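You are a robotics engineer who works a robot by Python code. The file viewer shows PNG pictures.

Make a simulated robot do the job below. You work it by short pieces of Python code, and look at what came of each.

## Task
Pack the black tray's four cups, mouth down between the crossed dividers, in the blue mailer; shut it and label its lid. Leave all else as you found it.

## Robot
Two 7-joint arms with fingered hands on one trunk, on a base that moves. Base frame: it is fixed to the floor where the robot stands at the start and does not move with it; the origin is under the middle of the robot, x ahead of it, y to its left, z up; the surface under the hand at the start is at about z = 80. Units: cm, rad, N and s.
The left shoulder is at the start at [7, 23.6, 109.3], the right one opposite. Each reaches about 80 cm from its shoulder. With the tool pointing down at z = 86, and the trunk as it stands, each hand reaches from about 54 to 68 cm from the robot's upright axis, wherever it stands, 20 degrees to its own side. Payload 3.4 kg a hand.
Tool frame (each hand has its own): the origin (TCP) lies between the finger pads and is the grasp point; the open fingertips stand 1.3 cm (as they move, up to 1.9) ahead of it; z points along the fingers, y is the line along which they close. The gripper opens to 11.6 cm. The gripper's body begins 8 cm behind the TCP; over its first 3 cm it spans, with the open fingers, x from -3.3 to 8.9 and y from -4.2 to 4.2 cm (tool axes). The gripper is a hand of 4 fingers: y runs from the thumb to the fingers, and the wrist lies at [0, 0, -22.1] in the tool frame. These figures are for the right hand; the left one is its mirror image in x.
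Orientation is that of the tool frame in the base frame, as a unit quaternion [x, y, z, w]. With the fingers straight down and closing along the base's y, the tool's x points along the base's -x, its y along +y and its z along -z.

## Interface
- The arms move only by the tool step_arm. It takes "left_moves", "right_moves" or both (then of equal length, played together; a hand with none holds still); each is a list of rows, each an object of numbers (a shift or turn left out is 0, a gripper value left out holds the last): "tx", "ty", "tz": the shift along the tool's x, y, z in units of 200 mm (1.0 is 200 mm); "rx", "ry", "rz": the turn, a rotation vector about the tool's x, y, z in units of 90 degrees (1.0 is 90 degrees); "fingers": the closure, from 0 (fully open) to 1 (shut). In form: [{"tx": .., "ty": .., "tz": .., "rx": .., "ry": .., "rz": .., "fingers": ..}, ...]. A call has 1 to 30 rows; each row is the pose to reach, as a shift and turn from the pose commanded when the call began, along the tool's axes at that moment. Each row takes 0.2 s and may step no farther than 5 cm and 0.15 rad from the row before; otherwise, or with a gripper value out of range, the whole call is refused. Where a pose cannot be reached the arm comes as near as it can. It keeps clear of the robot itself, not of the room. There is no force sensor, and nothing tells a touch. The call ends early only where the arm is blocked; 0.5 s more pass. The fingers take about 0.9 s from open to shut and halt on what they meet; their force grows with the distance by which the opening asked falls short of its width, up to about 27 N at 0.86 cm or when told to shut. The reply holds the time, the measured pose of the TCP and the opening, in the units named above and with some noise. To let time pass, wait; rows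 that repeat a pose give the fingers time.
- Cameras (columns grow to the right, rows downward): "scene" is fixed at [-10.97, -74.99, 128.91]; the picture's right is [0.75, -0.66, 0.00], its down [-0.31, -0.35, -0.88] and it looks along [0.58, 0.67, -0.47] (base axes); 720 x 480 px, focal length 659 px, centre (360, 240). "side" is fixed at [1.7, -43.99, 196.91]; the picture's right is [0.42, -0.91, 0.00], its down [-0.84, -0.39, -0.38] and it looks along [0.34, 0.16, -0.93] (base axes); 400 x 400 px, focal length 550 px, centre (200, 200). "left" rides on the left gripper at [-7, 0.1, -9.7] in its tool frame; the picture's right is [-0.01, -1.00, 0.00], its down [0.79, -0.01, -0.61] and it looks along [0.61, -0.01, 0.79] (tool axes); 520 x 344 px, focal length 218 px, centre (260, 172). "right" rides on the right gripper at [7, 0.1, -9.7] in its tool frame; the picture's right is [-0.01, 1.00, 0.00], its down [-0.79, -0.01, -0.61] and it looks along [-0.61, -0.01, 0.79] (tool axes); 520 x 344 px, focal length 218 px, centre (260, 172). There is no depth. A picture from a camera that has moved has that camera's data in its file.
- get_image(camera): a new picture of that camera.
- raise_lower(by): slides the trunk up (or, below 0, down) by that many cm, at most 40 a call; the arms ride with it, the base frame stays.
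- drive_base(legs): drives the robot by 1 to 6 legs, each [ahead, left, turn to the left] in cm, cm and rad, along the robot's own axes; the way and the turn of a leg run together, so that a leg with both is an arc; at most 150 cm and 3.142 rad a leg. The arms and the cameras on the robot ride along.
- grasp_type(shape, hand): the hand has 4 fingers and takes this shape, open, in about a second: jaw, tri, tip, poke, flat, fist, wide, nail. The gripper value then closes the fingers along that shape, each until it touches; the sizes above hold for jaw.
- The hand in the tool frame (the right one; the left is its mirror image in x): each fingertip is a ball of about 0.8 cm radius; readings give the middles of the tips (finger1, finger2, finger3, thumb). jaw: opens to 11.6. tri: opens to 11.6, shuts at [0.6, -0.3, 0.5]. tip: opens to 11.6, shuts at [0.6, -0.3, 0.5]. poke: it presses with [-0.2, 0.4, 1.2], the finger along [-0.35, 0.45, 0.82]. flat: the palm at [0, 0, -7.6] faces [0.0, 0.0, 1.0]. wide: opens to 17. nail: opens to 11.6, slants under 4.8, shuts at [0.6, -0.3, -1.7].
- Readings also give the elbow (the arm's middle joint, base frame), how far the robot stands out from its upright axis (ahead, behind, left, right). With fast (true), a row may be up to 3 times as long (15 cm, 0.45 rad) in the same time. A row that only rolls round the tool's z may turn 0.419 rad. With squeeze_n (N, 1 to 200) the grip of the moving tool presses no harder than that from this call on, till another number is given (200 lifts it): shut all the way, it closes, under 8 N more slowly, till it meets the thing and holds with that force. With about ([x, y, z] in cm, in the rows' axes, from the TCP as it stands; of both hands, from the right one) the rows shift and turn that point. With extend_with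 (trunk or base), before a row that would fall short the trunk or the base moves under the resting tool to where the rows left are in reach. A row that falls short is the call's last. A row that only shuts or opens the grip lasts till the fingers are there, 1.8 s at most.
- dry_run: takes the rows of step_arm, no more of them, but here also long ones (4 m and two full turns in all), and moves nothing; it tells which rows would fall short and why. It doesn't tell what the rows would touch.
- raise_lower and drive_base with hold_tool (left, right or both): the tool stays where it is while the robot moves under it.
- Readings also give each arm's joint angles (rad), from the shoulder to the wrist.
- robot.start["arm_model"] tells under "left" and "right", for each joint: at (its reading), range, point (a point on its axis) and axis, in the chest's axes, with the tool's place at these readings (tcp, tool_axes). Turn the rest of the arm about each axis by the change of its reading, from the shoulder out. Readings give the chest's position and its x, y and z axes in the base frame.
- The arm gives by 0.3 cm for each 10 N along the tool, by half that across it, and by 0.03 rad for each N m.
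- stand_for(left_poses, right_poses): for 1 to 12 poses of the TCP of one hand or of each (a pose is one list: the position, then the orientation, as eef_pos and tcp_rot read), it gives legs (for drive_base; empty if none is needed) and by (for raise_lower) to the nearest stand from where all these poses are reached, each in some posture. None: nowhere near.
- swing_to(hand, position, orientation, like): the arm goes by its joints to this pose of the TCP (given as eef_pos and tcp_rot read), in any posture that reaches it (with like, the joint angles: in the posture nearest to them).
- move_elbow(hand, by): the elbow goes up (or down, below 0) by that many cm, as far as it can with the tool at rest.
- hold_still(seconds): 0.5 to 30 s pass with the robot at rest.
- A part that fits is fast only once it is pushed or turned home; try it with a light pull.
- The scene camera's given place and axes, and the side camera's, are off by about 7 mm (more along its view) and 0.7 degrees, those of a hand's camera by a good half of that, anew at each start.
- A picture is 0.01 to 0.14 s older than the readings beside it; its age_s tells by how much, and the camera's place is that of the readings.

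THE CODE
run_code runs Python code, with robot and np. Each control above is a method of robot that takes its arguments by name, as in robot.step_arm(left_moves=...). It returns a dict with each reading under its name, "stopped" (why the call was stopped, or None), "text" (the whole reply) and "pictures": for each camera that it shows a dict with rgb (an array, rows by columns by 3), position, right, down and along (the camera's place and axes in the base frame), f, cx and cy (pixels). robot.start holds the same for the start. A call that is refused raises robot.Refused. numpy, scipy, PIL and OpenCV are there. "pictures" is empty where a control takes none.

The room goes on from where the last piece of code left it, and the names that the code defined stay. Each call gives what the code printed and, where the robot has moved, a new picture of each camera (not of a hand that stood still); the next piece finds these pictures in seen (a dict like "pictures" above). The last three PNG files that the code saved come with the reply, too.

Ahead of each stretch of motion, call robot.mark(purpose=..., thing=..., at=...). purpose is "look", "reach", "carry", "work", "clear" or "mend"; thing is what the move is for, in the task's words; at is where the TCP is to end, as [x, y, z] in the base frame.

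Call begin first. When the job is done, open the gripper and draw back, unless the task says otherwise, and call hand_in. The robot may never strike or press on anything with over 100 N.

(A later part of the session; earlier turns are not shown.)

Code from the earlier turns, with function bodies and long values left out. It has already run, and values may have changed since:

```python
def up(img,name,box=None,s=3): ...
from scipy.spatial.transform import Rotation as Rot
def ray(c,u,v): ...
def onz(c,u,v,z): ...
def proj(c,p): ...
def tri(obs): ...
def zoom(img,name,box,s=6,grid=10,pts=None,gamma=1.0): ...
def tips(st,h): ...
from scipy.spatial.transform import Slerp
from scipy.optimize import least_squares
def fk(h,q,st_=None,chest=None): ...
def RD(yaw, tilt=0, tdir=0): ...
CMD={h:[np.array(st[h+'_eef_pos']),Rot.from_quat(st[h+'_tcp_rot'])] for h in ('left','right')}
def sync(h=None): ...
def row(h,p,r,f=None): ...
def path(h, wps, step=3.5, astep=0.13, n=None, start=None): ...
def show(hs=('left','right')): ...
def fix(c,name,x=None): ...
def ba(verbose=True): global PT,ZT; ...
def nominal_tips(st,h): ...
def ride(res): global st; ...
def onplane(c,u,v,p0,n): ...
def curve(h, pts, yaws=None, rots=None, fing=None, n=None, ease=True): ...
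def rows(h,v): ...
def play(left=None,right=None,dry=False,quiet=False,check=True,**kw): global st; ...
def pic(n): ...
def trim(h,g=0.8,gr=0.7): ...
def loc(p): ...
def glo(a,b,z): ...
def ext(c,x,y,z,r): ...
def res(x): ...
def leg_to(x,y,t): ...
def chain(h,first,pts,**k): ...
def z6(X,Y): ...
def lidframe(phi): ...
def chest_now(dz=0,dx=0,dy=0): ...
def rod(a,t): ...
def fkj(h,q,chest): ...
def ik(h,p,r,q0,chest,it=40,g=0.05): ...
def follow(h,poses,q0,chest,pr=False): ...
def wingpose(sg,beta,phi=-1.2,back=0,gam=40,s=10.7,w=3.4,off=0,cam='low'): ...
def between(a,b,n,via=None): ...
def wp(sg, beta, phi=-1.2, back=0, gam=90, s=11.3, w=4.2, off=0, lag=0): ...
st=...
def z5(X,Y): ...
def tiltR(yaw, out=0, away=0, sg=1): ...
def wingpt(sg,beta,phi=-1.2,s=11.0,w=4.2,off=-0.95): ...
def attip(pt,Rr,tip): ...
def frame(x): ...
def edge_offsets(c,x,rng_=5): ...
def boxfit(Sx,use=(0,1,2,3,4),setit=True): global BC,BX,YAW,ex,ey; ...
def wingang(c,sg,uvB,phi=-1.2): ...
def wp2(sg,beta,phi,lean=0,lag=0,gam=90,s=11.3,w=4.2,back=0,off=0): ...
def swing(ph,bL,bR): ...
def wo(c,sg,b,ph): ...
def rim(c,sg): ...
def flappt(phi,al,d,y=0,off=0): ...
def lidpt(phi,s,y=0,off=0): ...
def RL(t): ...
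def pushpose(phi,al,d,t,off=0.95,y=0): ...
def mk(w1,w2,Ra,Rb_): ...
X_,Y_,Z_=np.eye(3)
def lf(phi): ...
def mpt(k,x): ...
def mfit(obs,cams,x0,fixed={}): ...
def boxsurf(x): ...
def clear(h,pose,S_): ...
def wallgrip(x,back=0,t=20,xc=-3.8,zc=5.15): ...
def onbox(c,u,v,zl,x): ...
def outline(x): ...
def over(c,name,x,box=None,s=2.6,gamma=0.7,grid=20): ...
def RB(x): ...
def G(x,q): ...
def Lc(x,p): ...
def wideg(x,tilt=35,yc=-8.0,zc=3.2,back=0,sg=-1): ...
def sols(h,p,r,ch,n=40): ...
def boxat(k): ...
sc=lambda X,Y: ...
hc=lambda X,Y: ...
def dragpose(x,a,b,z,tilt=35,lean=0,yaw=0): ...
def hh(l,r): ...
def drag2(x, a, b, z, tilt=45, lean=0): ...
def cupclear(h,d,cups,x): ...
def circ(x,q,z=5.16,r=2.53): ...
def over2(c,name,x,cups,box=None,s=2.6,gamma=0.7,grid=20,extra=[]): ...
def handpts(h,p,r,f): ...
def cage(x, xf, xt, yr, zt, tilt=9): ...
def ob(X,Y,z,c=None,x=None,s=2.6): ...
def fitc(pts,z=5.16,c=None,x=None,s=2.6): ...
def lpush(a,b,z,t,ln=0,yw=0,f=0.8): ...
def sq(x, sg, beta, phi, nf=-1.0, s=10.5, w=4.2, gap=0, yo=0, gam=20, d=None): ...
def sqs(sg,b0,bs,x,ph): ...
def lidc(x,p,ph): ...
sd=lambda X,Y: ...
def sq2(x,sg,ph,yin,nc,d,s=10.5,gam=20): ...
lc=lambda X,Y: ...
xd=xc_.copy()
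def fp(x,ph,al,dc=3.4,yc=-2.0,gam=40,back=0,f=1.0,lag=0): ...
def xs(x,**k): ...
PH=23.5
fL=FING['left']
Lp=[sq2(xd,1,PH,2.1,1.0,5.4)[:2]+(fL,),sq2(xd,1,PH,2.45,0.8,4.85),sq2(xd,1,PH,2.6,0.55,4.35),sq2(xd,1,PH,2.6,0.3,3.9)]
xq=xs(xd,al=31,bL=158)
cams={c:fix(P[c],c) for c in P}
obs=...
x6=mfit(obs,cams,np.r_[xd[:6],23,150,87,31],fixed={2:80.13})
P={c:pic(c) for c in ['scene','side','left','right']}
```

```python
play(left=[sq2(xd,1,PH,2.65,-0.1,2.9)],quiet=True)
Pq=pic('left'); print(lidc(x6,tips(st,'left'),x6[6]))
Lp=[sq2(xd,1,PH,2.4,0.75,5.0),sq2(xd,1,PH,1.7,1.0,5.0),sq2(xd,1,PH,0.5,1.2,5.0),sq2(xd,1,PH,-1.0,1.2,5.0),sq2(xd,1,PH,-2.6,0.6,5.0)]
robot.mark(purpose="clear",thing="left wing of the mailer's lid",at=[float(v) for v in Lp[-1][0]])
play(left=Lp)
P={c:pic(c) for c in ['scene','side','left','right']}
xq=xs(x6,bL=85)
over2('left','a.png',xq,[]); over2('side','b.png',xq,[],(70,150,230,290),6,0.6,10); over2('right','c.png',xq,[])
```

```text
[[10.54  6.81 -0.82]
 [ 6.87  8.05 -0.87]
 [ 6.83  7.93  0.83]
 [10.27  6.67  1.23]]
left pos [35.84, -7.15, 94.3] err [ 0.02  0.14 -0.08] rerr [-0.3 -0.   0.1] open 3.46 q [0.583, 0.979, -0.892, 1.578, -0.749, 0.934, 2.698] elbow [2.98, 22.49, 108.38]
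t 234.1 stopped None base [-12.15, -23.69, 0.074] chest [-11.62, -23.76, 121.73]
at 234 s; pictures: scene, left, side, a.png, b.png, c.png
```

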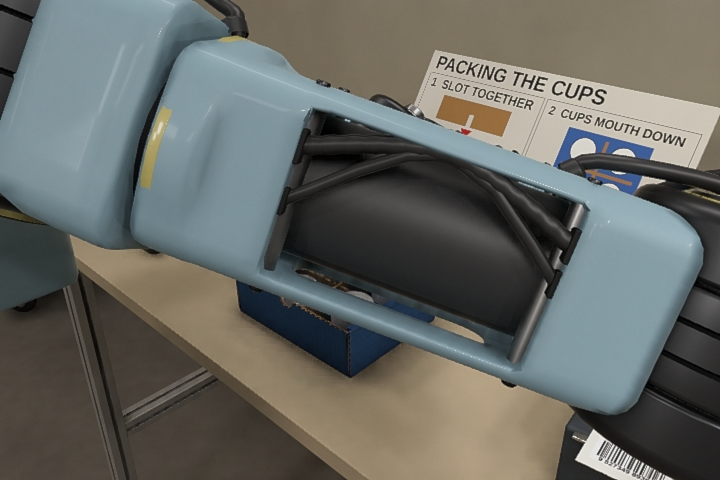

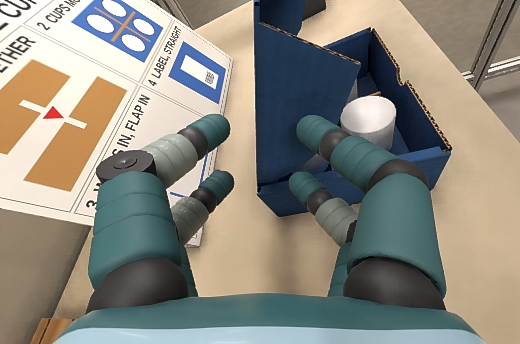

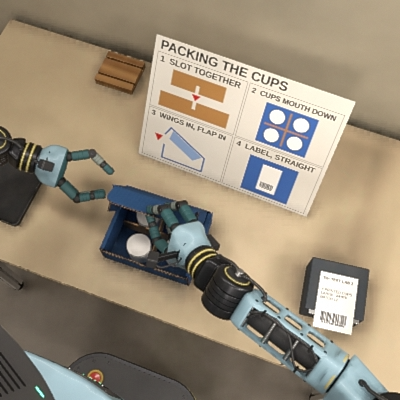

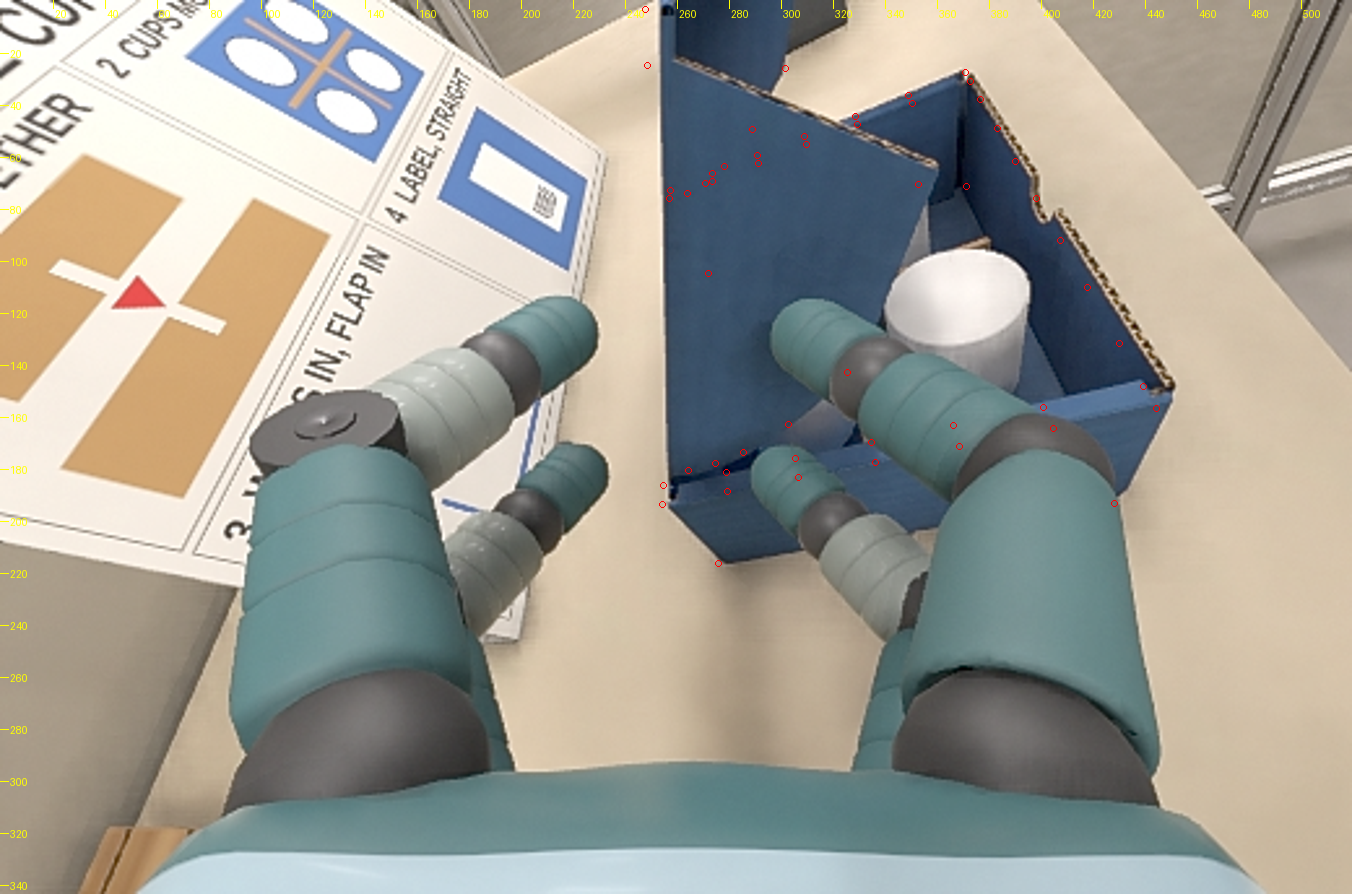

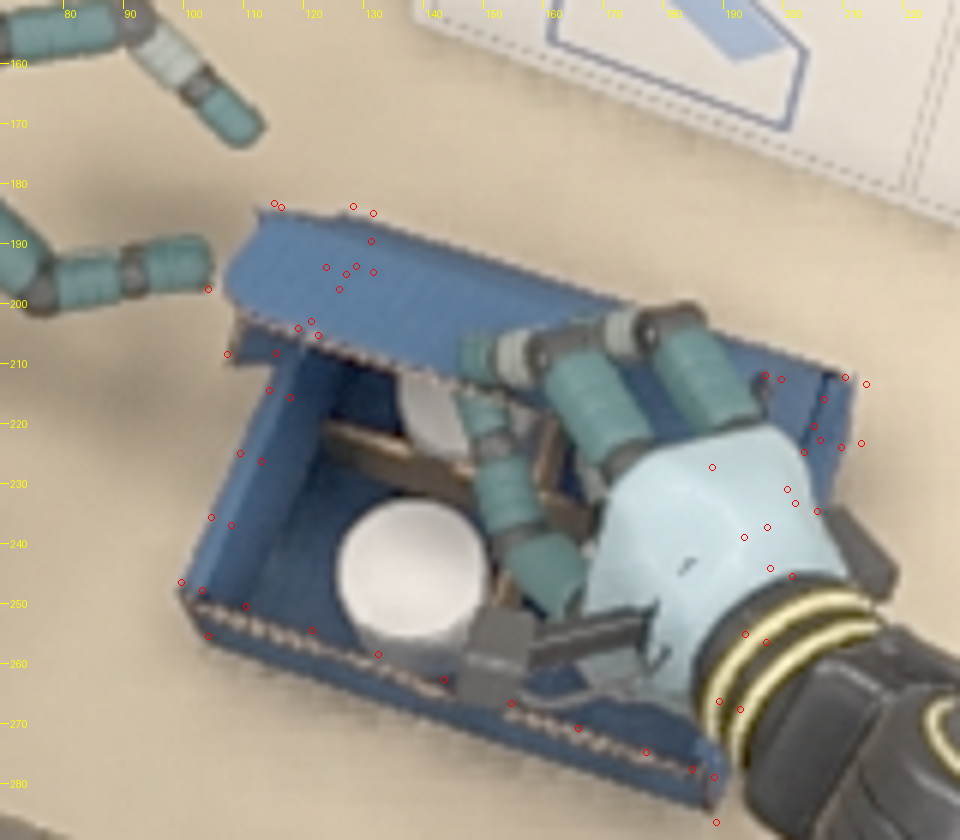

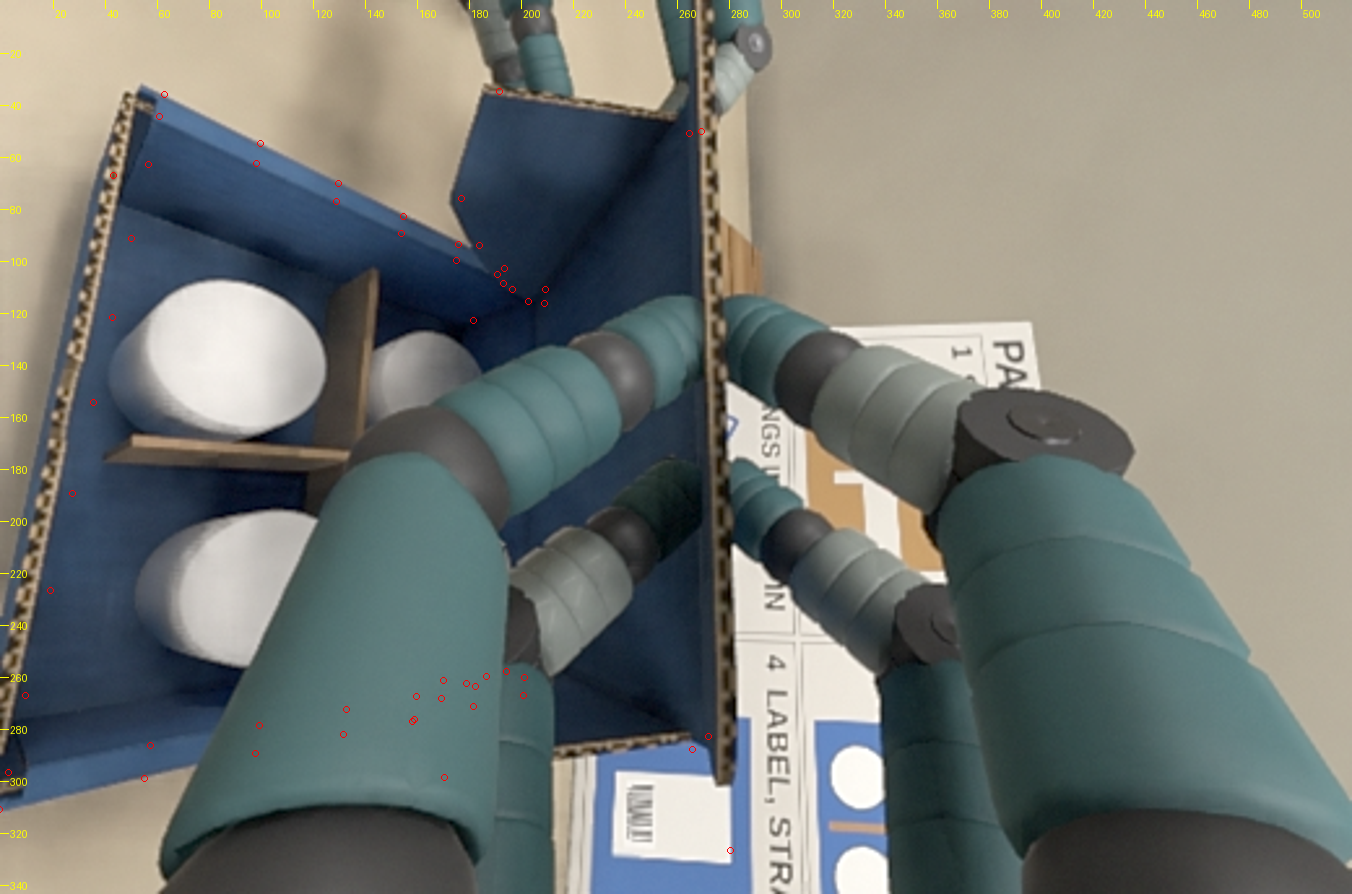

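```python
cams={c:fix(P[c],c) for c in P}
sd2=lambda X,Y:(70+X/6,150+Y/6)
obs=[(('b',-7.75,9.9,6.37),'left',hc(1171,398)),(('b',7.75,9.9,6.37),'left',hc(670,503)),(('b',7.75,9.9,0),'left',hc(724,563)),(('w',1,12.3,5.35),'left',hc(937,163)),(('w',1,14.25,0),'left',hc(667,57)),(('l',14.93,8.75),'left',hc(668,10)),(('b',-7.75,-9.9,6.37),'left',hc(965,70)),
(('w',1,12.3,5.35),'right',hc(485,89)),(('w',1,6.6,5.35),'right',hc(450,203)),(('w',1,14.25,0),'right',hc(680,118)),(('b',-7.75,9.9,6.37),'right',hc(140,84)),
(('w',1,12.3,5.35),'side',sd2(230,364)),(('b',-7.75,-9.9,0),'side',sd2(712,812)),(('b',-7.75,9.9,6.37),'side',sd2(180,594)),(('l',14.93,8.75),'side',sd2(258,210))]
np.set_printoptions(suppress=True)
x7=mfit(obs,cams,np.r_[xd[:6],23,88,87,31],fixed={2:80.13,3:0,4:0})
for nm,k in (('corner',(('left',hc(937,163)),('right',hc(485,89)),('side',sd2(230,364)))),):
    p_,e=tri([(cams[c],*uv) for c,uv in k]); print(lidc(x7,p_[None],x7[6]),e)
```

```text
x [ 32.9 -20.2  80.2  -0.   -0.    5.5  22.9  89.7  87.   31. ]
[(10, [1.0, 2.0]), (12, [1.0, 2.0])]
[[12.34  8.87  5.3 ]] [array([-0.1,  0.8]), array([1.5, 0.1]), array([0. , 0.5])]
at 234 s; pictures: none, as the robot has not moved
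```

```python
xk=np.r_[32.92,-20.15,80.13,0,0,5.4,23.2,89,87,31]
SEP=6.5; fC=1-(SEP-1.6)/11.6
def Rside(rho,gam=20):
    u=lf(rho)[1]; n=lf(rho)[2]; g=np.radians(gam); z=Y_*np.cos(g)-u*np.sin(g); y=-n; return Rot.from_matrix(np.c_[np.cross(y,z),y,z])
def Tpt(ph,al,d,off=0.92,yc=-2.5):
    H,sh,n=lf(ph); _,fh,fn=lf(ph+al); return H+14.93*sh+d*fh-off*fn+yc*Y_
def byT(x,T,rho,gam=20): r=Rside(rho,gam); return G(x,T-r.apply([-1.9,-SEP/2,0.42])),RB(x)*r,fC
def byF(x,F,rho,gam=20): r=Rside(rho,gam); return G(x,F-r.apply([-1.9,SEP/2,0.42])),RB(x)*r,fC
def rho_for(ph,al,d,gap,off=0.92):
    T=Tpt(ph,al,d,off); H,sh,n=lf(ph); h=-(T-H)@n; return ph-90+np.degrees(np.arcsin(np.clip((0.92+gap-h)/SEP,-1,1)))
def push(x,ph,al,d,gap,off=0.92): return byT(x,Tpt(ph,al,d,off),rho_for(ph,al,d,gap,off))
def bstop(x,gap=0.1,yt=-2.8,zt=4.7,tilt=50,yw=6):
    r=Rot.from_euler('z',-yw,degrees=True)*Rot.from_euler('x',-(90-tilt),degrees=True)*RD(0)
    return G(x,np.array([7.78+0.8+gap,yt,zt])-r.apply([1.9,0,0.4])),RB(x)*r,1.0
seq=[(23.2,31,4.3,0.8),(26,41,4.25,0.7),(29,51,4.2,0.6),(32,61,4.1,0.6),(34,71,4.05,0.6),(37,81,4.0,0.5),(40,90,3.9,0.5),(45,97,3.85,0.4),(51,101,3.8,0.3),(57,102,3.8,0.3),(62,102,3.8,0.2),(66,102,3.8,0.15),(71,101.5,3.8,0.1)]
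bs=bstop(xk); print('backstop',Lc(xk,bs[0]).round(1),clear('left',bs,boxsurf(xk)),(RB(xk).inv()*bs[1]).as_matrix().round(2))
for s_ in seq:
    d=push(xk,*s_); c=clear('right',d,boxsurf(xs(xk,ph=s_[0],al=s_[1]))); print(s_[:2],'rho',round(rho_for(*s_)),Lc(xk,d[0]).round(1),{k:c[k] for k in('lid','flap','Rw','front','Rwall')},hh(bs,d))
p0,r0=CMD['left']; sl=Slerp([0,1],Rot.concatenate([r0,bs[1]]))
Lp=curve('left',[G(xk,[8.6,12.0,13.5]),G(xk,[12.0,6.0,10.5]),bstop(xk,1.2,-1.5,6.2)[0],bs[0]],rots=[(0,sl(0.25)),(1,sl(0.7)),(2,bs[1])],fing=[(0,0.85),(1,1.0)])
SF=boxsurf(xk); Rnow=(np.array(st['right_eef_pos']),CMD['right'][1],0.97)
def cardc(h,d): c,r=handpts(h,*d); return (((50.5+(c[:,2]-80.13)*15/27-c[:,0])*0.87)-r).min().round(1)
print(len(Lp),[ (min(clear('left',d,SF).items(),key=lambda a:a[1])) for d in Lp],min(hh(d,Rnow) for d in Lp),[float(cardc('left',d)) for d in Lp])
o=follow('left',Lp,np.array(st['left_joint angles']),chest_now()); print(o[:3],o[3][-1].round(2))
play(left=Lp,dry=True)
```

```text
backstop [10.6 -2.7  5. ] {'lid': 0.3, 'flap': 5.7, 'Lw': 3.2, 'Rw': 4.9, 'front': 15.2, 'back': 0.3, 'Lwall': 4.4, 'Rwall': 5.4} [[-0.99  0.08 -0.07]
 [ 0.1   0.76 -0.64]
 [-0.   -0.64 -0.77]]
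(23.2, 31) rho -38 [ 2.5 -2.2 22.9] {'lid': 1.0, 'flap': 0.2, 'Rw': 2.9, 'front': 16.5, 'Rwall': 12.4} 6.0
(26, 41) rho -29 [ 1.3 -2.2 22.4] {'lid': 0.9, 'flap': 0.2, 'Rw': 2.7, 'front': 15.9, 'Rwall': 12.4} 6.6
(29, 51) rho -21 [ 0.1 -2.2 21.7] {'lid': 0.8, 'flap': 0.2, 'Rw': 2.6, 'front': 14.4, 'Rwall': 12.4} 6.9
(32, 61) rho -12 [-0.8 -2.2 20.9] {'lid': 0.8, 'flap': 0.2, 'Rw': 2.5, 'front': 12.9, 'Rwall': 12.2} 7.1
(34, 71) rho -5 [-1.5 -2.2 20.2] {'lid': 0.8, 'flap': 0.2, 'Rw': 2.3, 'front': 11.7, 'Rwall': 12.1} 7.2
(37, 81) rho 1 [-2.1 -2.2 19.2] {'lid': 0.7, 'flap': 0.2, 'Rw': 2.1, 'front': 10.3, 'Rwall': 11.4} 7.3
(40, 90) rho 5 [-2.5 -2.2 18.2] {'lid': 0.7, 'flap': 0.2, 'Rw': 2.1, 'front': 9.0, 'Rwall': 10.1} 7.3
(45, 97) rho 9 [-3.1 -2.2 16.9] {'lid': 0.6, 'flap': 0.2, 'Rw': 2.0, 'front': 7.4, 'Rwall': 8.5} 7.3
(51, 101) rho 13 [-3.8 -2.2 15.5] {'lid': 0.5, 'flap': 0.2, 'Rw': 2.0, 'front': 5.7, 'Rwall': 6.9} 7.6
(57, 102) rho 19 [-4.7 -2.2 14.2] {'lid': 0.5, 'flap': 0.2, 'Rw': 2.0, 'front': 4.1, 'Rwall': 5.3} 8.1
(62, 102) rho 23 [-5.2 -2.2 13. ] {'lid': 0.4, 'flap': 0.2, 'Rw': 1.9, 'front': 2.8, 'Rwall': 4.2} 8.4
(66, 102) rho 26 [-5.6 -2.2 12.1] {'lid': 0.4, 'flap': 0.2, 'Rw': 1.9, 'front': 1.7, 'Rwall': 3.3} 8.6
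(71, 101.5) rho 30 [-6.1 -2.2 10.9] {'lid': 0.4, 'flap': 0.2, 'Rw': 1.9, 'front': 0.4, 'Rwall': 2.3} 9.0
16 [('Lw', 1.8), ('lid', 1.5), ('lid', 1.7), ('lid', 2.6), ('lid', 2.8), ('lid', 2.6), ('lid', 2.4), ('lid', 1.9), ('lid', 1.6), ('lid', 2.0), ('lid', 2.3), ('lid', 2.4), ('lid', 2.0), ('lid', 1.6), ('lid', 1.2), ('lid', 0.3)] 9.9 [15.1, 13.9, 12.8, 12.0, 11.4, 10.8, 10.0, 9.0, 8.2, 7.7, 7.2, 6.7, 6.3, 4.9, 3.7, 3.9]
(np.float64(0.0), np.int64(7), np.float64(1.593)) [ 1.97 -0.12 -2.57  1.4   1.19  0.65  3.  ]
left hand would fall short: row 8, 9, 10, 11, 12, 13, 14, 15, 16 (row 8: joint 3, 7 at its end (1 is at the shoulder); short by 1.1 cm and 0.105 rad; another posture of the arm reaches the last pose; with extend_with the robot looks for a place from which the rows are in reach)
left fingertips at the last pose, as now bent (base frame): [[45.6, -20.2, 83.1], [41.8, -20.2, 83.1], [41.7, -24.0, 86.4], [45.4, -24.1, 86.4]]
at 234 s; pictures: scene, side
```

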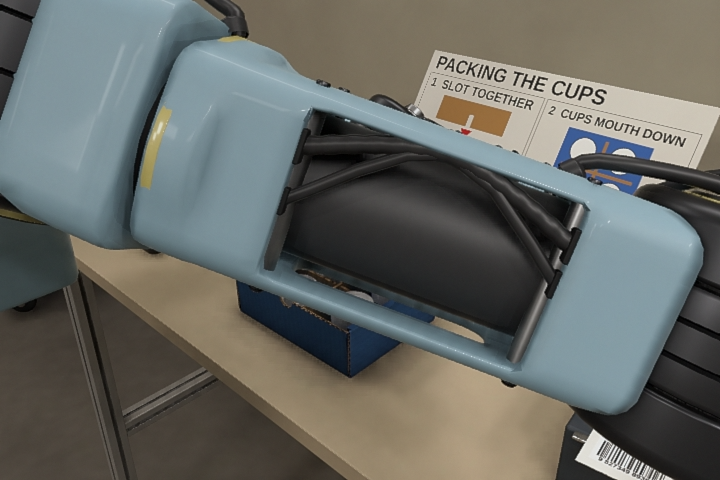

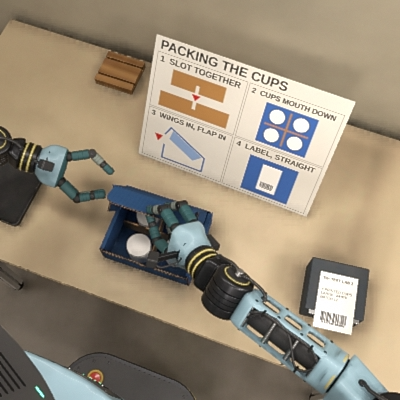

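```python
def bstop(x,gap=0.0,yk=-1.5,zk=4.6,tilt=42,rho=0,yw=0):
    u=lf(rho)[1]; n=lf(rho)[2]; g=np.radians(tilt); z=-Y_*np.cos(g)-u*np.sin(g); y=-n; r=Rot.from_euler('z',-yw,degrees=True)*Rot.from_matrix(np.c_[np.cross(y,z),y,z])
    return G(x,np.array([7.78+1.15+gap,yk,zk])-r.apply([1.9,-3.7,-3.9])),RB(x)*r,1.0
for tilt,yw in ((42,0),(48,0),(48,-5)):
    bs=bstop(xk,tilt=tilt,yw=yw); c_,r_=handpts('left',*bs); print(tilt,Lc(xk,bs[0]).round(1),clear('left',bs,SF),'low',(c_[:,2]-r_).min().round(1),'card',cardc('left',bs),[float(hh(bs,push(xk,*s_))) for s_ in seq[:4]])
    sl=Slerp([0,1],Rot.concatenate([r0,bs[1]]))
    Lp=curve('left',[G(xk,[9.6,12.0,13.5]),G(xk,[13.2,5.0,9.0]),bstop(xk,0.9,-0.6,5.4,tilt,yw=yw)[0],bs[0]],rots=[(0,sl(0.35)),(1,sl(0.85)),(2,bs[1])],fing=[(0,0.85),(1,1.0)])
    print(len(Lp),[ min(clear('left',d,SF).values()) for d in Lp],min(hh(d,Rnow) for d in Lp),min(float(cardc('left',d)) for d in Lp))
    o=follow('left',Lp,np.array(st['left_joint angles']),chest_now()); print(o[:3],o[3][-1].round(2))
    play(left=Lp,dry=True)
```

```text
42 [12.6 -5.7  3.4] {'lid': 0.5, 'flap': 6.1, 'Lw': 4.1, 'Rw': 3.4, 'front': 15.3, 'back': 0.2, 'Lwall': 5.0, 'Rwall': 3.8} low 81.0 card 2.1 [5.0, 6.0, 6.8, 7.4]
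9 [1.8, 2.7, 3.6, 2.6, 1.8, 1.6, 1.2, 1.2, 0.2] 10.3 1.7
(np.float64(0.0), np.int64(7), np.float64(0.008)) [ 1.33  0.04 -2.21  0.61 -0.1   0.81  3.  ]
every row is in reach
left fingertips at the last pose, as now bent (base frame): [[48.6, -25.9, 84.6], [48.4, -23.4, 81.8], [43.4, -23.9, 81.8], [43.6, -26.3, 84.5]]
48 [12.6 -5.5  3. ] {'lid': 0.3, 'flap': 5.8, 'Lw': 4.6, 'Rw': 3.4, 'front': 15.3, 'back': 0.2, 'Lwall': 5.8, 'Rwall': 3.7} low 80.7 card 2.1 [4.7, 5.7, 6.3, 7.0]
9 [1.7, 2.6, 3.6, 2.6, 2.0, 1.7, 1.2, 1.2, 0.2] 10.3 1.7
(np.float64(0.0), np.int64(7), np.float64(0.046)) [ 1.42 -0.04 -2.47  0.63  0.09  0.79  3.  ]
every row is in reach
left fingertips at the last pose, as now bent (base frame): [[48.6, -25.9, 84.0], [48.3, -23.1, 81.5], [43.3, -23.5, 81.5], [43.6, -26.3, 83.9]]
48 [13.  -5.2  3. ] {'lid': 0.5, 'flap': 4.8, 'Lw': 3.7, 'Rw': 3.6, 'front': 15.3, 'back': 0.2, 'Lwall': 5.3, 'Rwall': 4.0} low 80.7 card 2.1 [4.9, 5.9, 6.6, 7.2]
9 [1.7, 2.5, 3.5, 2.4, 1.7, 1.5, 1.2, 1.2, 0.2] 10.5 1.8
(np.float64(0.0), np.int64(7), np.float64(0.034)) [ 1.49 -0.03 -2.56  0.76  0.24  0.67  3.  ]
every row is in reach
left fingertips at the last pose, as now bent (base frame): [[49.0, -25.3, 84.0], [48.5, -22.5, 81.5], [43.6, -23.4, 81.5], [44.1, -26.1, 83.9]]
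at 234 s; pictures: scene, side
```

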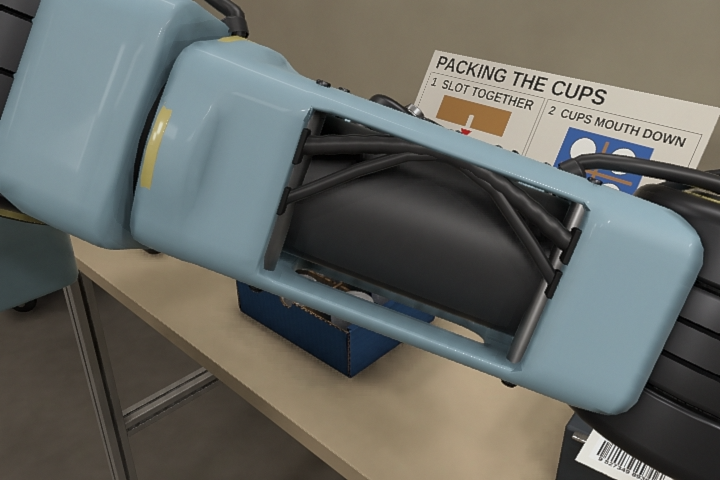

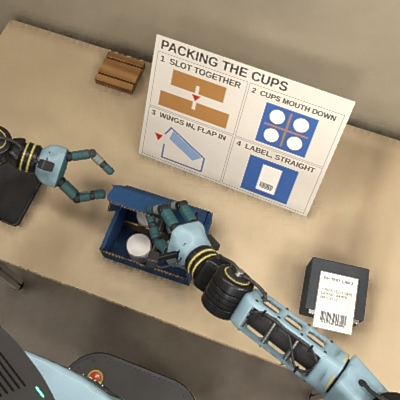

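```python
def bstop(x,gap=0.0,yk=-1.5,zk=5.3,tilt=42,roll=30,yw=0):
    g=np.radians(tilt); z=-Y_*np.cos(g)-Z_*np.sin(g); y=X_; r=Rot.from_euler('z',-yw,degrees=True)*Rot.from_matrix(np.c_[np.cross(y,z),y,z])*Rot.from_euler('z',roll,degrees=True)
    return G(x,np.array([7.78+1.15+gap,yk,zk])-r.apply([-1.9,-3.7,-3.9])),RB(x)*r,1.0
for tilt,roll in ((40,30),(40,-30),(34,30),(34,40)):
    bs=bstop(xk,tilt=tilt,roll=roll); c_,r_=handpts('left',*bs); print(tilt,roll,Lc(xk,bs[0]).round(1),clear('left',bs,SF),'low',(c_[:,2]-r_).min().round(1),'card',cardc('left',bs),[float(hh(bs,push(xk,*s_))) for s_ in seq[:4]])
    sl=Slerp([0,1],Rot.concatenate([r0,bs[1]]))
    Lp=curve('left',[G(xk,[10.0,12.0,13.5]),G(xk,[13.8,5.0,8.5]),bstop(xk,0.9,-0.6,6.0,tilt,roll)[0],bs[0]],rots=[(0,sl(0.35)),(1,sl(0.85)),(2,bs[1])],fing=[(0,0.85),(1,1.0)])
    print(len(Lp),[ min(clear('left',d,SF).values()) for d in Lp],min(hh(d,Rnow) for d in Lp),min(float(cardc('left',d)) for d in Lp))
    o=follow('left',Lp,np.array(st['left_joint angles']),chest_now()); print(o[:3],o[3][-1].round(2))
    print(robot.dry_run(left_moves=rows('left',Lp))['text'][:100])
```

```text
40 30 [13.1 -4.6  2.9] {'lid': 0.4, 'flap': 7.1, 'Lw': 3.5, 'Rw': 5.0, 'front': 15.3, 'back': 0.3, 'Lwall': 3.7, 'Rwall': 4.6} low 80.6 card 1.7 [4.4, 4.9, 5.3, 5.6]
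9 [1.9, 2.6, 3.8, 3.0, 2.4, 2.0, 1.5, 1.0, 0.3] 8.4 1.4
(np.float64(0.33), np.int64(7), np.float64(0.0)) [ 1.17  0.08 -1.75  0.52 -0.58  0.91  2.55]
every row is in reach
left fingertips at the last pose, as now bent (base frame): [[47.7, -25.6, 85.
40 -30 [11.2 -2.2  0.1] {'lid': -1.0, 'flap': 7.6, 'Lw': 0.2, 'Rw': 6.3, 'front': 13.4, 'back': -1.1, 'Lwall': 0.5, 'Rwall': 6.4} low 77.7 card 2.1 [10.9, 11.3, 11.4, 11.4]
11 [1.8, 1.9, 3.3, 4.0, 3.8, 2.6, 2.2, 1.0, 0.1, -0.6, -1.1] 13.2 1.7
(np.float64(0.0), np.int64(7), np.float64(0.259)) [ 1.38  0.03 -2.57  0.69  0.53  0.82  3.  ]
left hand would fall short: row 7, 8, 9, 10, 11 (row 7: joint 3, 7 at its end (1 is at the shoulder)
34 30 [13.1 -4.8  3.3] {'lid': 0.4, 'flap': 7.2, 'Lw': 3.1, 'Rw': 4.7, 'front': 15.3, 'back': 0.3, 'Lwall': 3.3, 'Rwall': 4.4} low 80.8 card 1.7 [4.9, 5.3, 5.7, 6.0]
9 [1.9, 2.7, 3.8, 3.0, 2.2, 1.9, 1.4, 1.0, 0.3] 8.9 1.4
(np.float64(0.21), np.int64(4), np.float64(0.0)) [ 1.11  0.05 -1.63  0.41 -0.56  0.99  2.43]
every row is in reach
left fingertips at the last pose, as now bent (base frame): [[47.7, -25.6, 85.
34 40 [13.  -5.2  3.9] {'lid': 0.3, 'flap': 6.2, 'Lw': 3.6, 'Rw': 4.2, 'front': 15.3, 'back': 0.3, 'Lwall': 3.8, 'Rwall': 4.0} low 81.5 card 2.4 [4.2, 4.5, 4.8, 5.1]
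9 [1.9, 2.6, 3.7, 3.1, 2.1, 1.8, 1.4, 1.0, 0.3] 8.0 2.1
(np.float64(0.35), np.int64(7), np.float64(0.0)) [ 1.1   0.08 -1.56  0.48 -0.65  0.96  2.31]
every row is in reach
left fingertips at the last pose, as now bent (base frame): [[47.1, -26.1, 86.
at 234 s; pictures: scene, side
```

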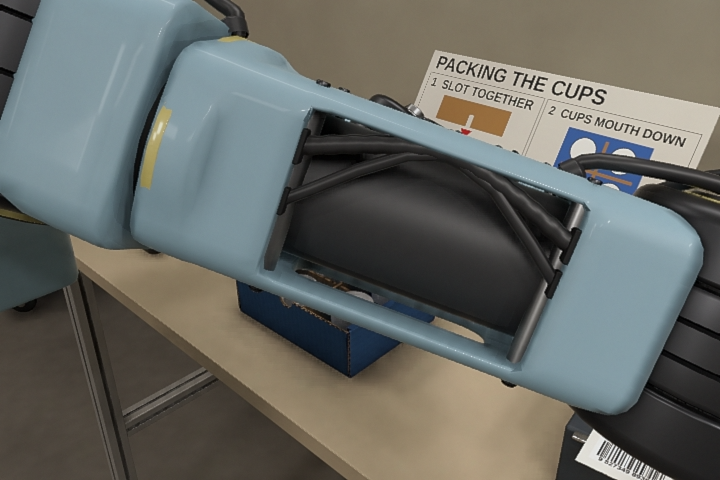

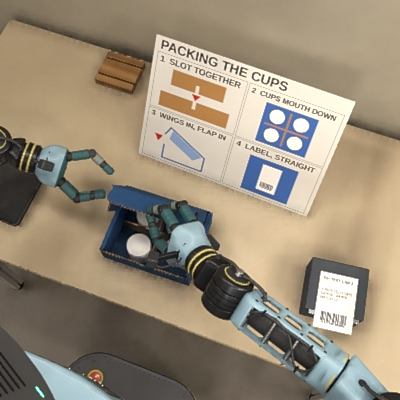

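```python
bs=bstop(xk,0.05,-0.7,5.3,37,40); p0,r0=CMD['left']; sl=Slerp([0,1],Rot.concatenate([r0,bs[1]]))
Lp=curve('left',[G(xk,[10.0,12.0,13.5]),G(xk,[13.8,5.0,8.8]),bstop(xk,1.0,0.3,6.0,37,40)[0],bs[0]],rots=[(0,sl(0.35)),(1,sl(0.85)),(2,bs[1])],fing=[(0,0.85),(1,1.0)],n=13)
Lp=Lp[:-1]+path('left',[bs+(3,3)],start=Lp[-2])
pr,rr=CMD['right']; end=push(xk,23.2,31,4.3,0.8,off=1.6); end=byT(xk,Tpt(23.2,31,4.3,1.6),-38)
slr=Slerp([0,1],Rot.concatenate([rr,end[1]])); Tl=[-1.9,-SEP/2,0.42]
T0=Lc(xk,pr+rr.apply(Tl))
keys=[(T0,0),(Tpt(23.2,31,5.0,-3.1,-3.4),0.03),(Tpt(23.2,31,7.4,-1.9,-3.2),0.2),(Tpt(23.2,31,7.5,1.0,-2.9),0.5),(Tpt(23.2,31,5.8,2.3,-2.6),0.8),(Tpt(23.2,31,4.3,1.6),1.0)]
from scipy.interpolate import PchipInterpolator
tk=np.array([0,2.0,4.5,9,13.5,16.5]); fT=PchipInterpolator(tk,np.array([k[0] for k in keys])); fk=PchipInterpolator(tk,[k[1] for k in keys])
Rp=[(pr,rr,fC)]
for t in np.linspace(0,16.5,18)[1:]:
    r=slr(float(np.clip(fk(t),0,1))); Rp.append((G(xk,fT(t))-r.apply(Tl),r,fC))
print([ (min(clear('right',d,SF).values())) for d in Rp]); print([ min(clear('left',d,SF).values()) for d in Lp], min(hh(Lp[min(i,len(Lp)-1)],d) for i,d in enumerate(Rp)))
print(max((a[1].inv()*b[1]).magnitude() for a,b in zip(Rp[:-1],Rp[1:])))
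o=follow('right',Rp+[push(xk,*s_) for s_ in seq],np.array(st['right_joint angles']),chest_now()); print(o[:3]); print(np.array(o[3])[::3].round(2))
play(left=Lp,right=Rp+[push(xk,*s_) for s_ in seq],dry=True)
```

```text
[2.2, 2.4, 2.3, 2.0, 1.9, 1.8, 1.6, 1.5, 1.4, 1.4, 1.2, 1.2, 1.2, 1.4, 1.5, 1.5, 1.2, 0.8]
[1.9, 2.1, 3.2, 3.7, 3.6, 3.0, 2.4, 2.2, 1.9, 1.7, 1.4, 1.2, 0.9, 0.7, 0.3] 4.4
0.12697491362741195
(np.float64(0.07), np.int64(4), np.float64(0.0))
[[ 1.    1.08 -1.42  2.33  0.45 -0.41  1.25]
 [ 1.07  1.17 -1.37  2.45  0.74 -0.46  1.18]
 [ 1.22  1.14 -1.35  2.31  1.49 -0.53  0.9 ]
 [ 1.14  1.02 -1.19  2.08  1.9  -0.73  0.77]
 [ 0.98  0.84 -0.99  1.83  2.05 -0.98  0.79]
 [ 0.85  0.64 -0.81  1.58  2.08 -1.23  0.89]
 [ 0.75  0.52 -0.7   1.43  2.06 -1.37  0.95]
 [ 0.52  0.62 -0.6   1.75  1.89 -1.2   0.66]
 [ 0.35  0.66 -0.55  1.88  1.78 -1.07  0.38]
 [ 0.15  0.67 -0.51  1.94  1.72 -0.95  0.06]
 [ 0.    0.64 -0.48  1.94  1.7  -0.87 -0.25]]
every row is in reach
left fingertips at the last pose, as now bent (base frame): [[47.1, -25.4, 86.0], [49.4, -23.4, 83.6], [45.4, -21.8, 81.1], [43.2, -23.8, 83.3]]
right fingertips at the last pose, as now bent (base frame): [[26.8, -22.0, 92.8], [28.7, -23.1, 89.7], [27.7, -23.2, 89.1], [25.8, -22.1, 92.1]]
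at 234 s; pictures: scene, side
```

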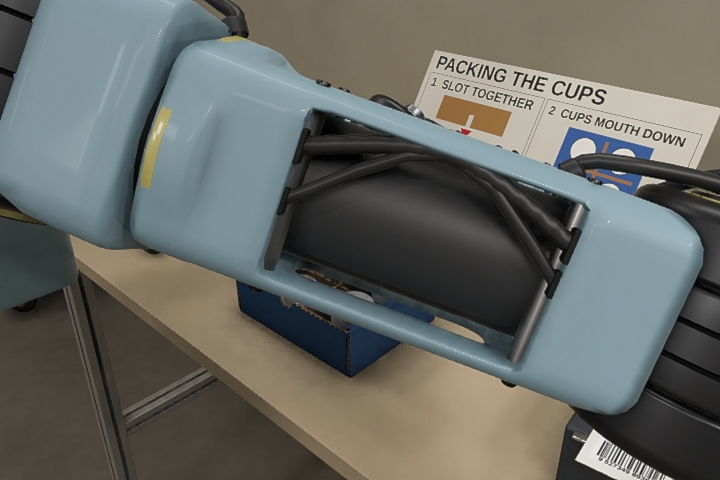

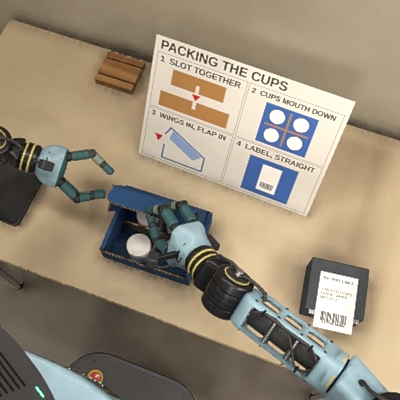

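```python
robot.mark(purpose="reach",thing="flap of the mailer's lid",at=[float(v) for v in Rp[-1][0]])
play(left=Lp,right=[Rp[0]]+Rp)
P={c:pic(c) for c in ['scene','side','left','right']}
over2('right','a.png',xk,[]); over2('side','b.png',xk,[],(90,140,250,280),6,0.6,10); over2('left','c.png',xk,[])
print(lidc(xk,tips(st,'right'),23.2),Lc(xk,tips(st,'left')).round(2))
```

```text
left pos [46.41, -23.28, 83.81] err [ 0.1  -0.01 -0.01] rerr [-0.1  0.3  0.2] open 0.0 q [0.997, 0.133, -1.183, 0.616, -1.15, 1.009, 2.48] elbow [17.02, 2.69, 107.9]
right pos [36.03, -22.16, 103.49] err [-0.02 -0.05 -0.06] rerr [ 0.  -0.2 -0. ] open 4.94 q [1.103, 0.71, -1.265, 1.436, 2.52, -1.133, 0.754] elbow [18.52, -60.88, 112.5]
t 239.4 stopped None base [-12.15, -23.69, 0.074] chest [-11.38, -23.7, 121.75]
[[15.39 -1.21 -5.31]
 [13.74 -2.44 -2.24]
 [19.5  -2.44  0.94]
 [21.08 -1.3  -2.13]] [[12.28 -5.77  4.89]
 [14.67 -4.12  2.48]
 [13.96 -3.67  1.97]
 [11.61 -5.25  4.5 ]]
at 239 s; pictures: scene, right, left, side, a.png, b.png, c.png
```

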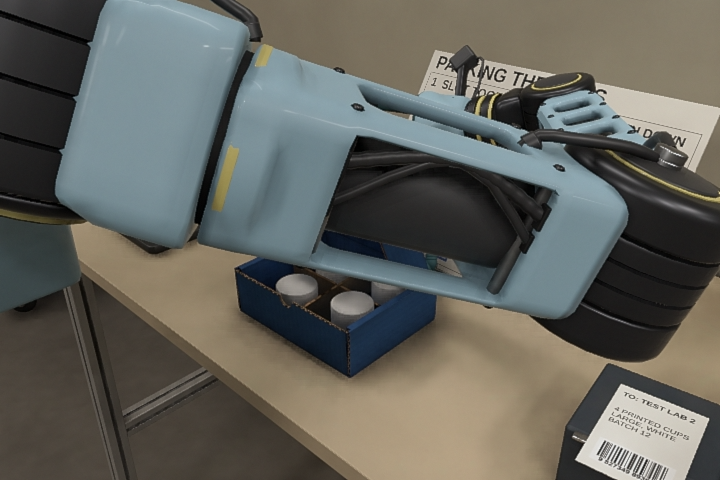

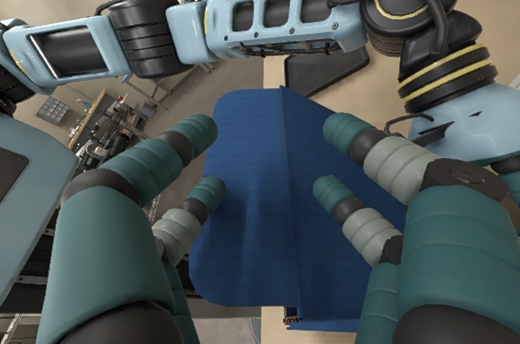

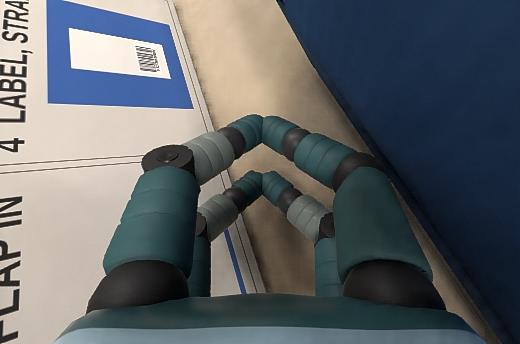

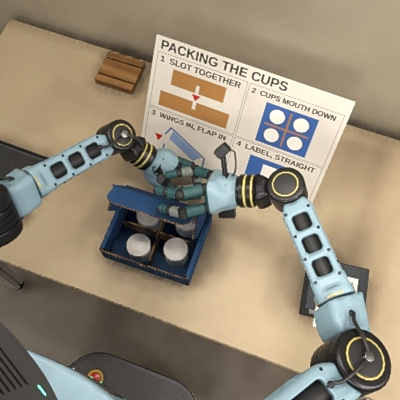

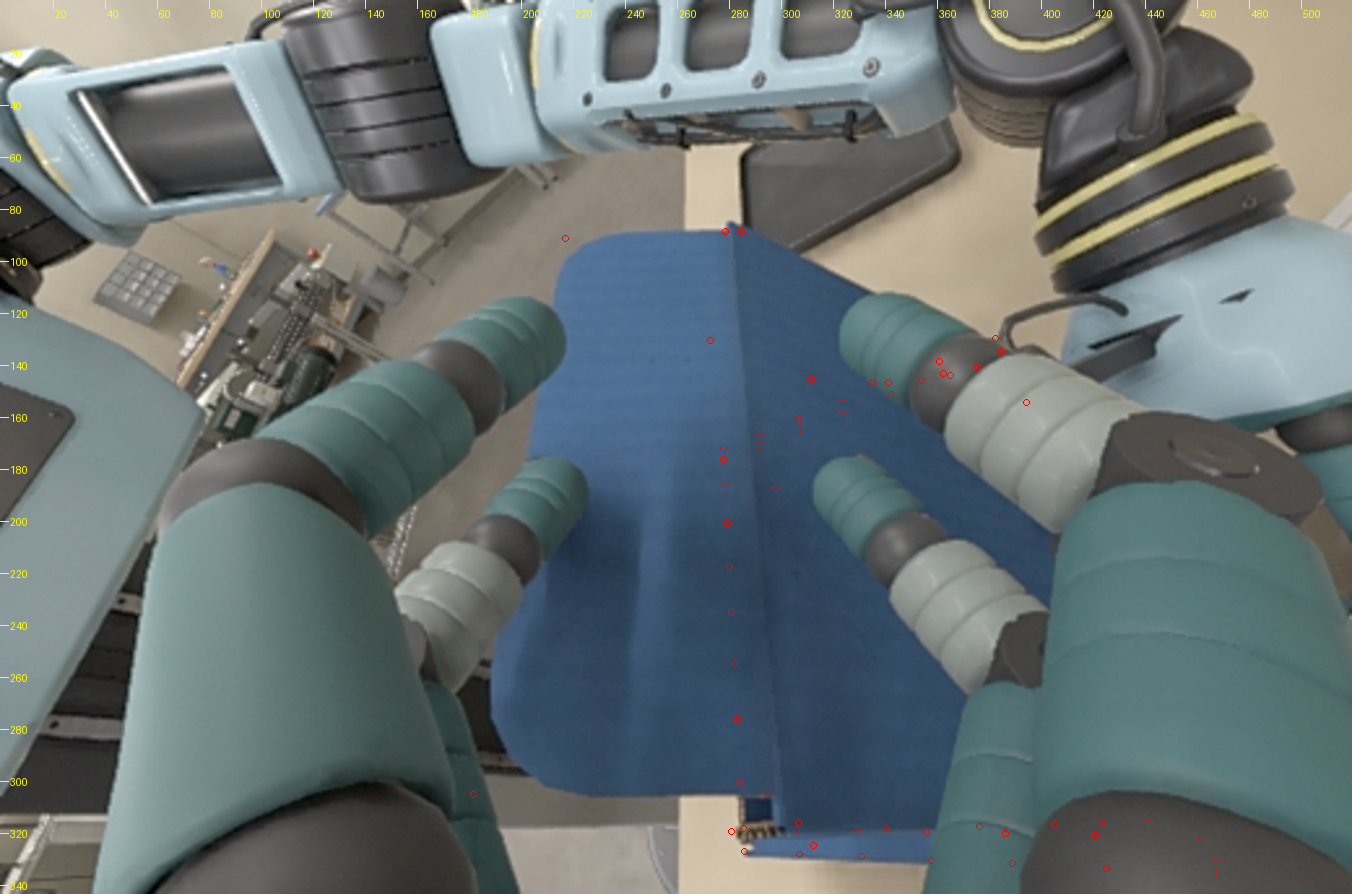

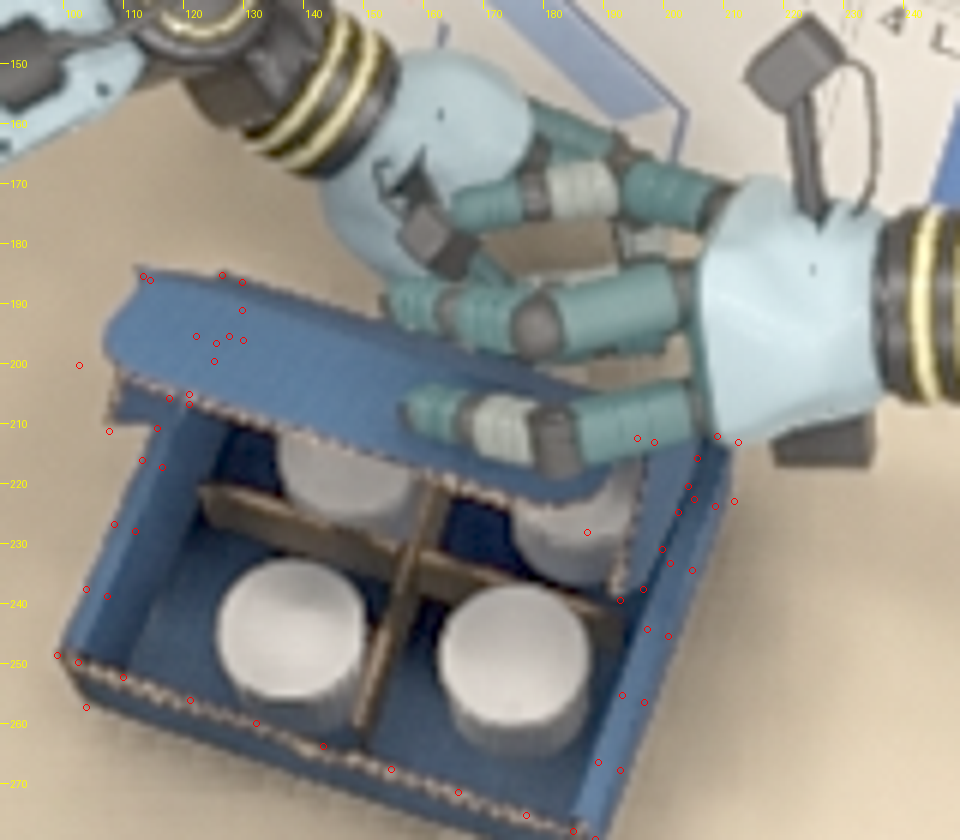

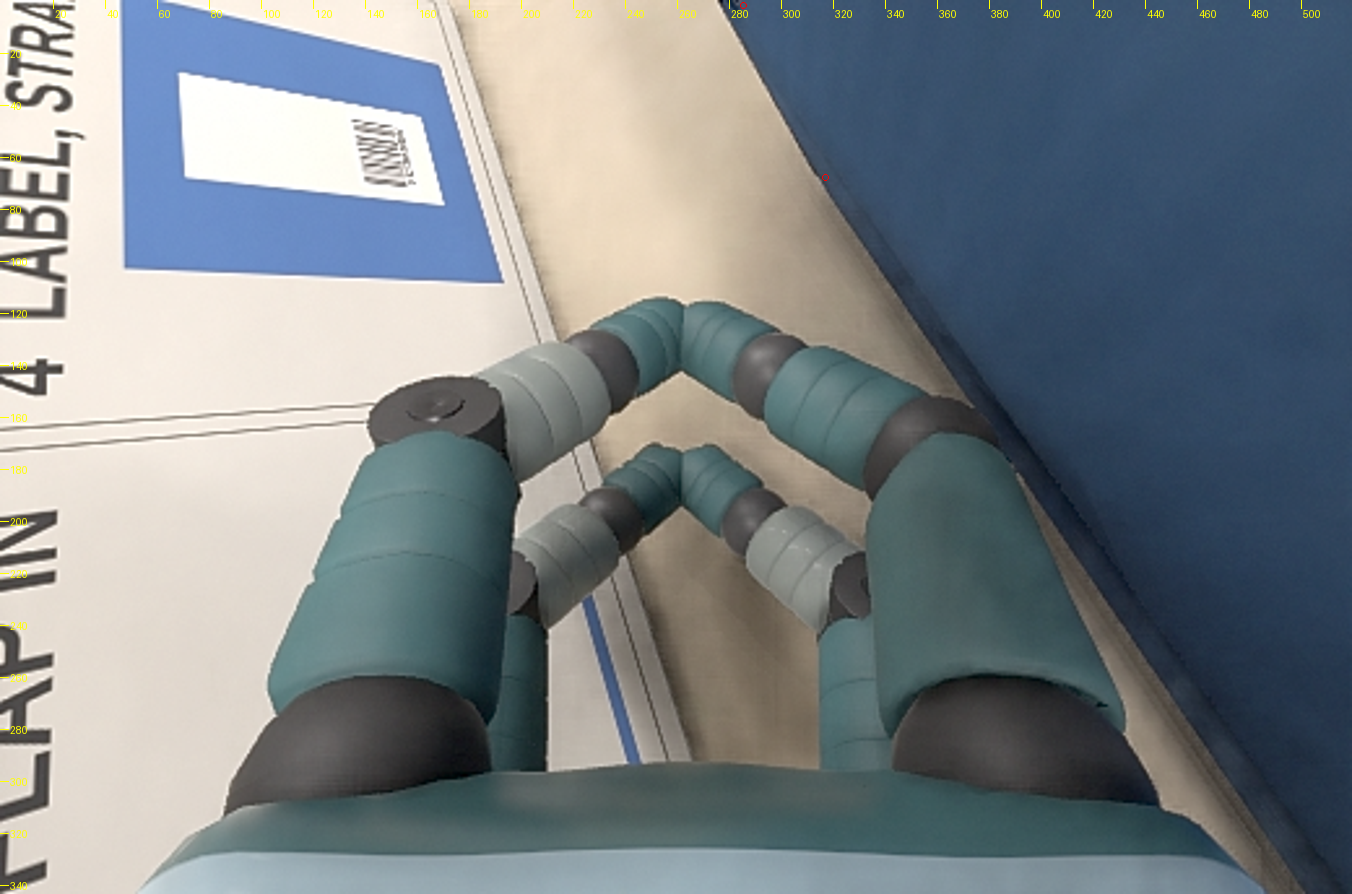

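```python
def lfit(pts,lines,cams,x0,free):
    x0=np.array(x0,float)
    def kk(k,x): return ('f',x[10],k[2]) if k[0]=='f' and k[1]=='L' else k
    def res(v):
        x=x0.copy(); x[free]=v; r=[]
        for k,c,uv in pts: r+=list(proj(cams[c],mpt(kk(k,x),x))-uv)
        for k1,k2,c,uvs in lines:
            a=proj(cams[c],mpt(kk(k1,x),x)); b=proj(cams[c],mpt(kk(k2,x),x)); n=np.array([a[1]-b[1],b[0]-a[0]]); n/=np.linalg.norm(n)
            r+=[(np.array(uv)-a)@n*(2 if c=='side' else 1) for uv in uvs]
        return np.array(r)
    o=least_squares(res,x0[free],loss='soft_l1',f_scale=1.0); x=x0.copy(); x[free]=o.x; print(x.round(2)); print(o.fun.round(1)); return x
cams={c:fix(P[c],c) for c in P}
sd3=lambda X,Y:(90+X/6,140+Y/6)
pts=[(('l',14.93,8.75),'right',hc(728,223)),(('l',14.93,-8.75),'right',hc(781,828)),(('l',14.93,8.75),'side',sd3(133,266)),(('b',-7.75,9.9,6.37),'side',sd3(60,655)),(('w',-1,12.3,5.35),'side',sd3(618,594)),(('b',-7.75,-9.9,6.37),'right',hc(745,855))]
lines=[(('f','L',-6),('f','L',6),'right',[hc(557,290),hc(530,450),hc(493,670)]),(('f','L',-6),('f','L',6),'side',[sd3(190,400),sd3(330,447),sd3(480,494)]),(('b',7.75,-9,0),('b',7.75,9,0),'left',[hc(860,240),hc(960,385),hc(1290,880)])]
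xk2=lfit(pts,lines,cams,np.r_[xk,5.6],[0,1,5,6,9,10])
zoom(P['scene'],'a.png',(225,235,450,385),6,10,gamma=0.55,pts=proj(cams['scene'],outline(xk2)))
```

```text
[ 33.09 -20.21  80.13   0.     0.     5.44  22.98  89.    87.    32.
   5.75]
[ 0.8 -0.6 -0.5  0.1  1.6  0.8  0.6 -0.1  1.1  0.3  0.6 -1.5  0.2  0.
 -0.2 -0.  -0.3  0.4 -0.2 -0.7  1. ]
at 239 s; pictures: a.png
```

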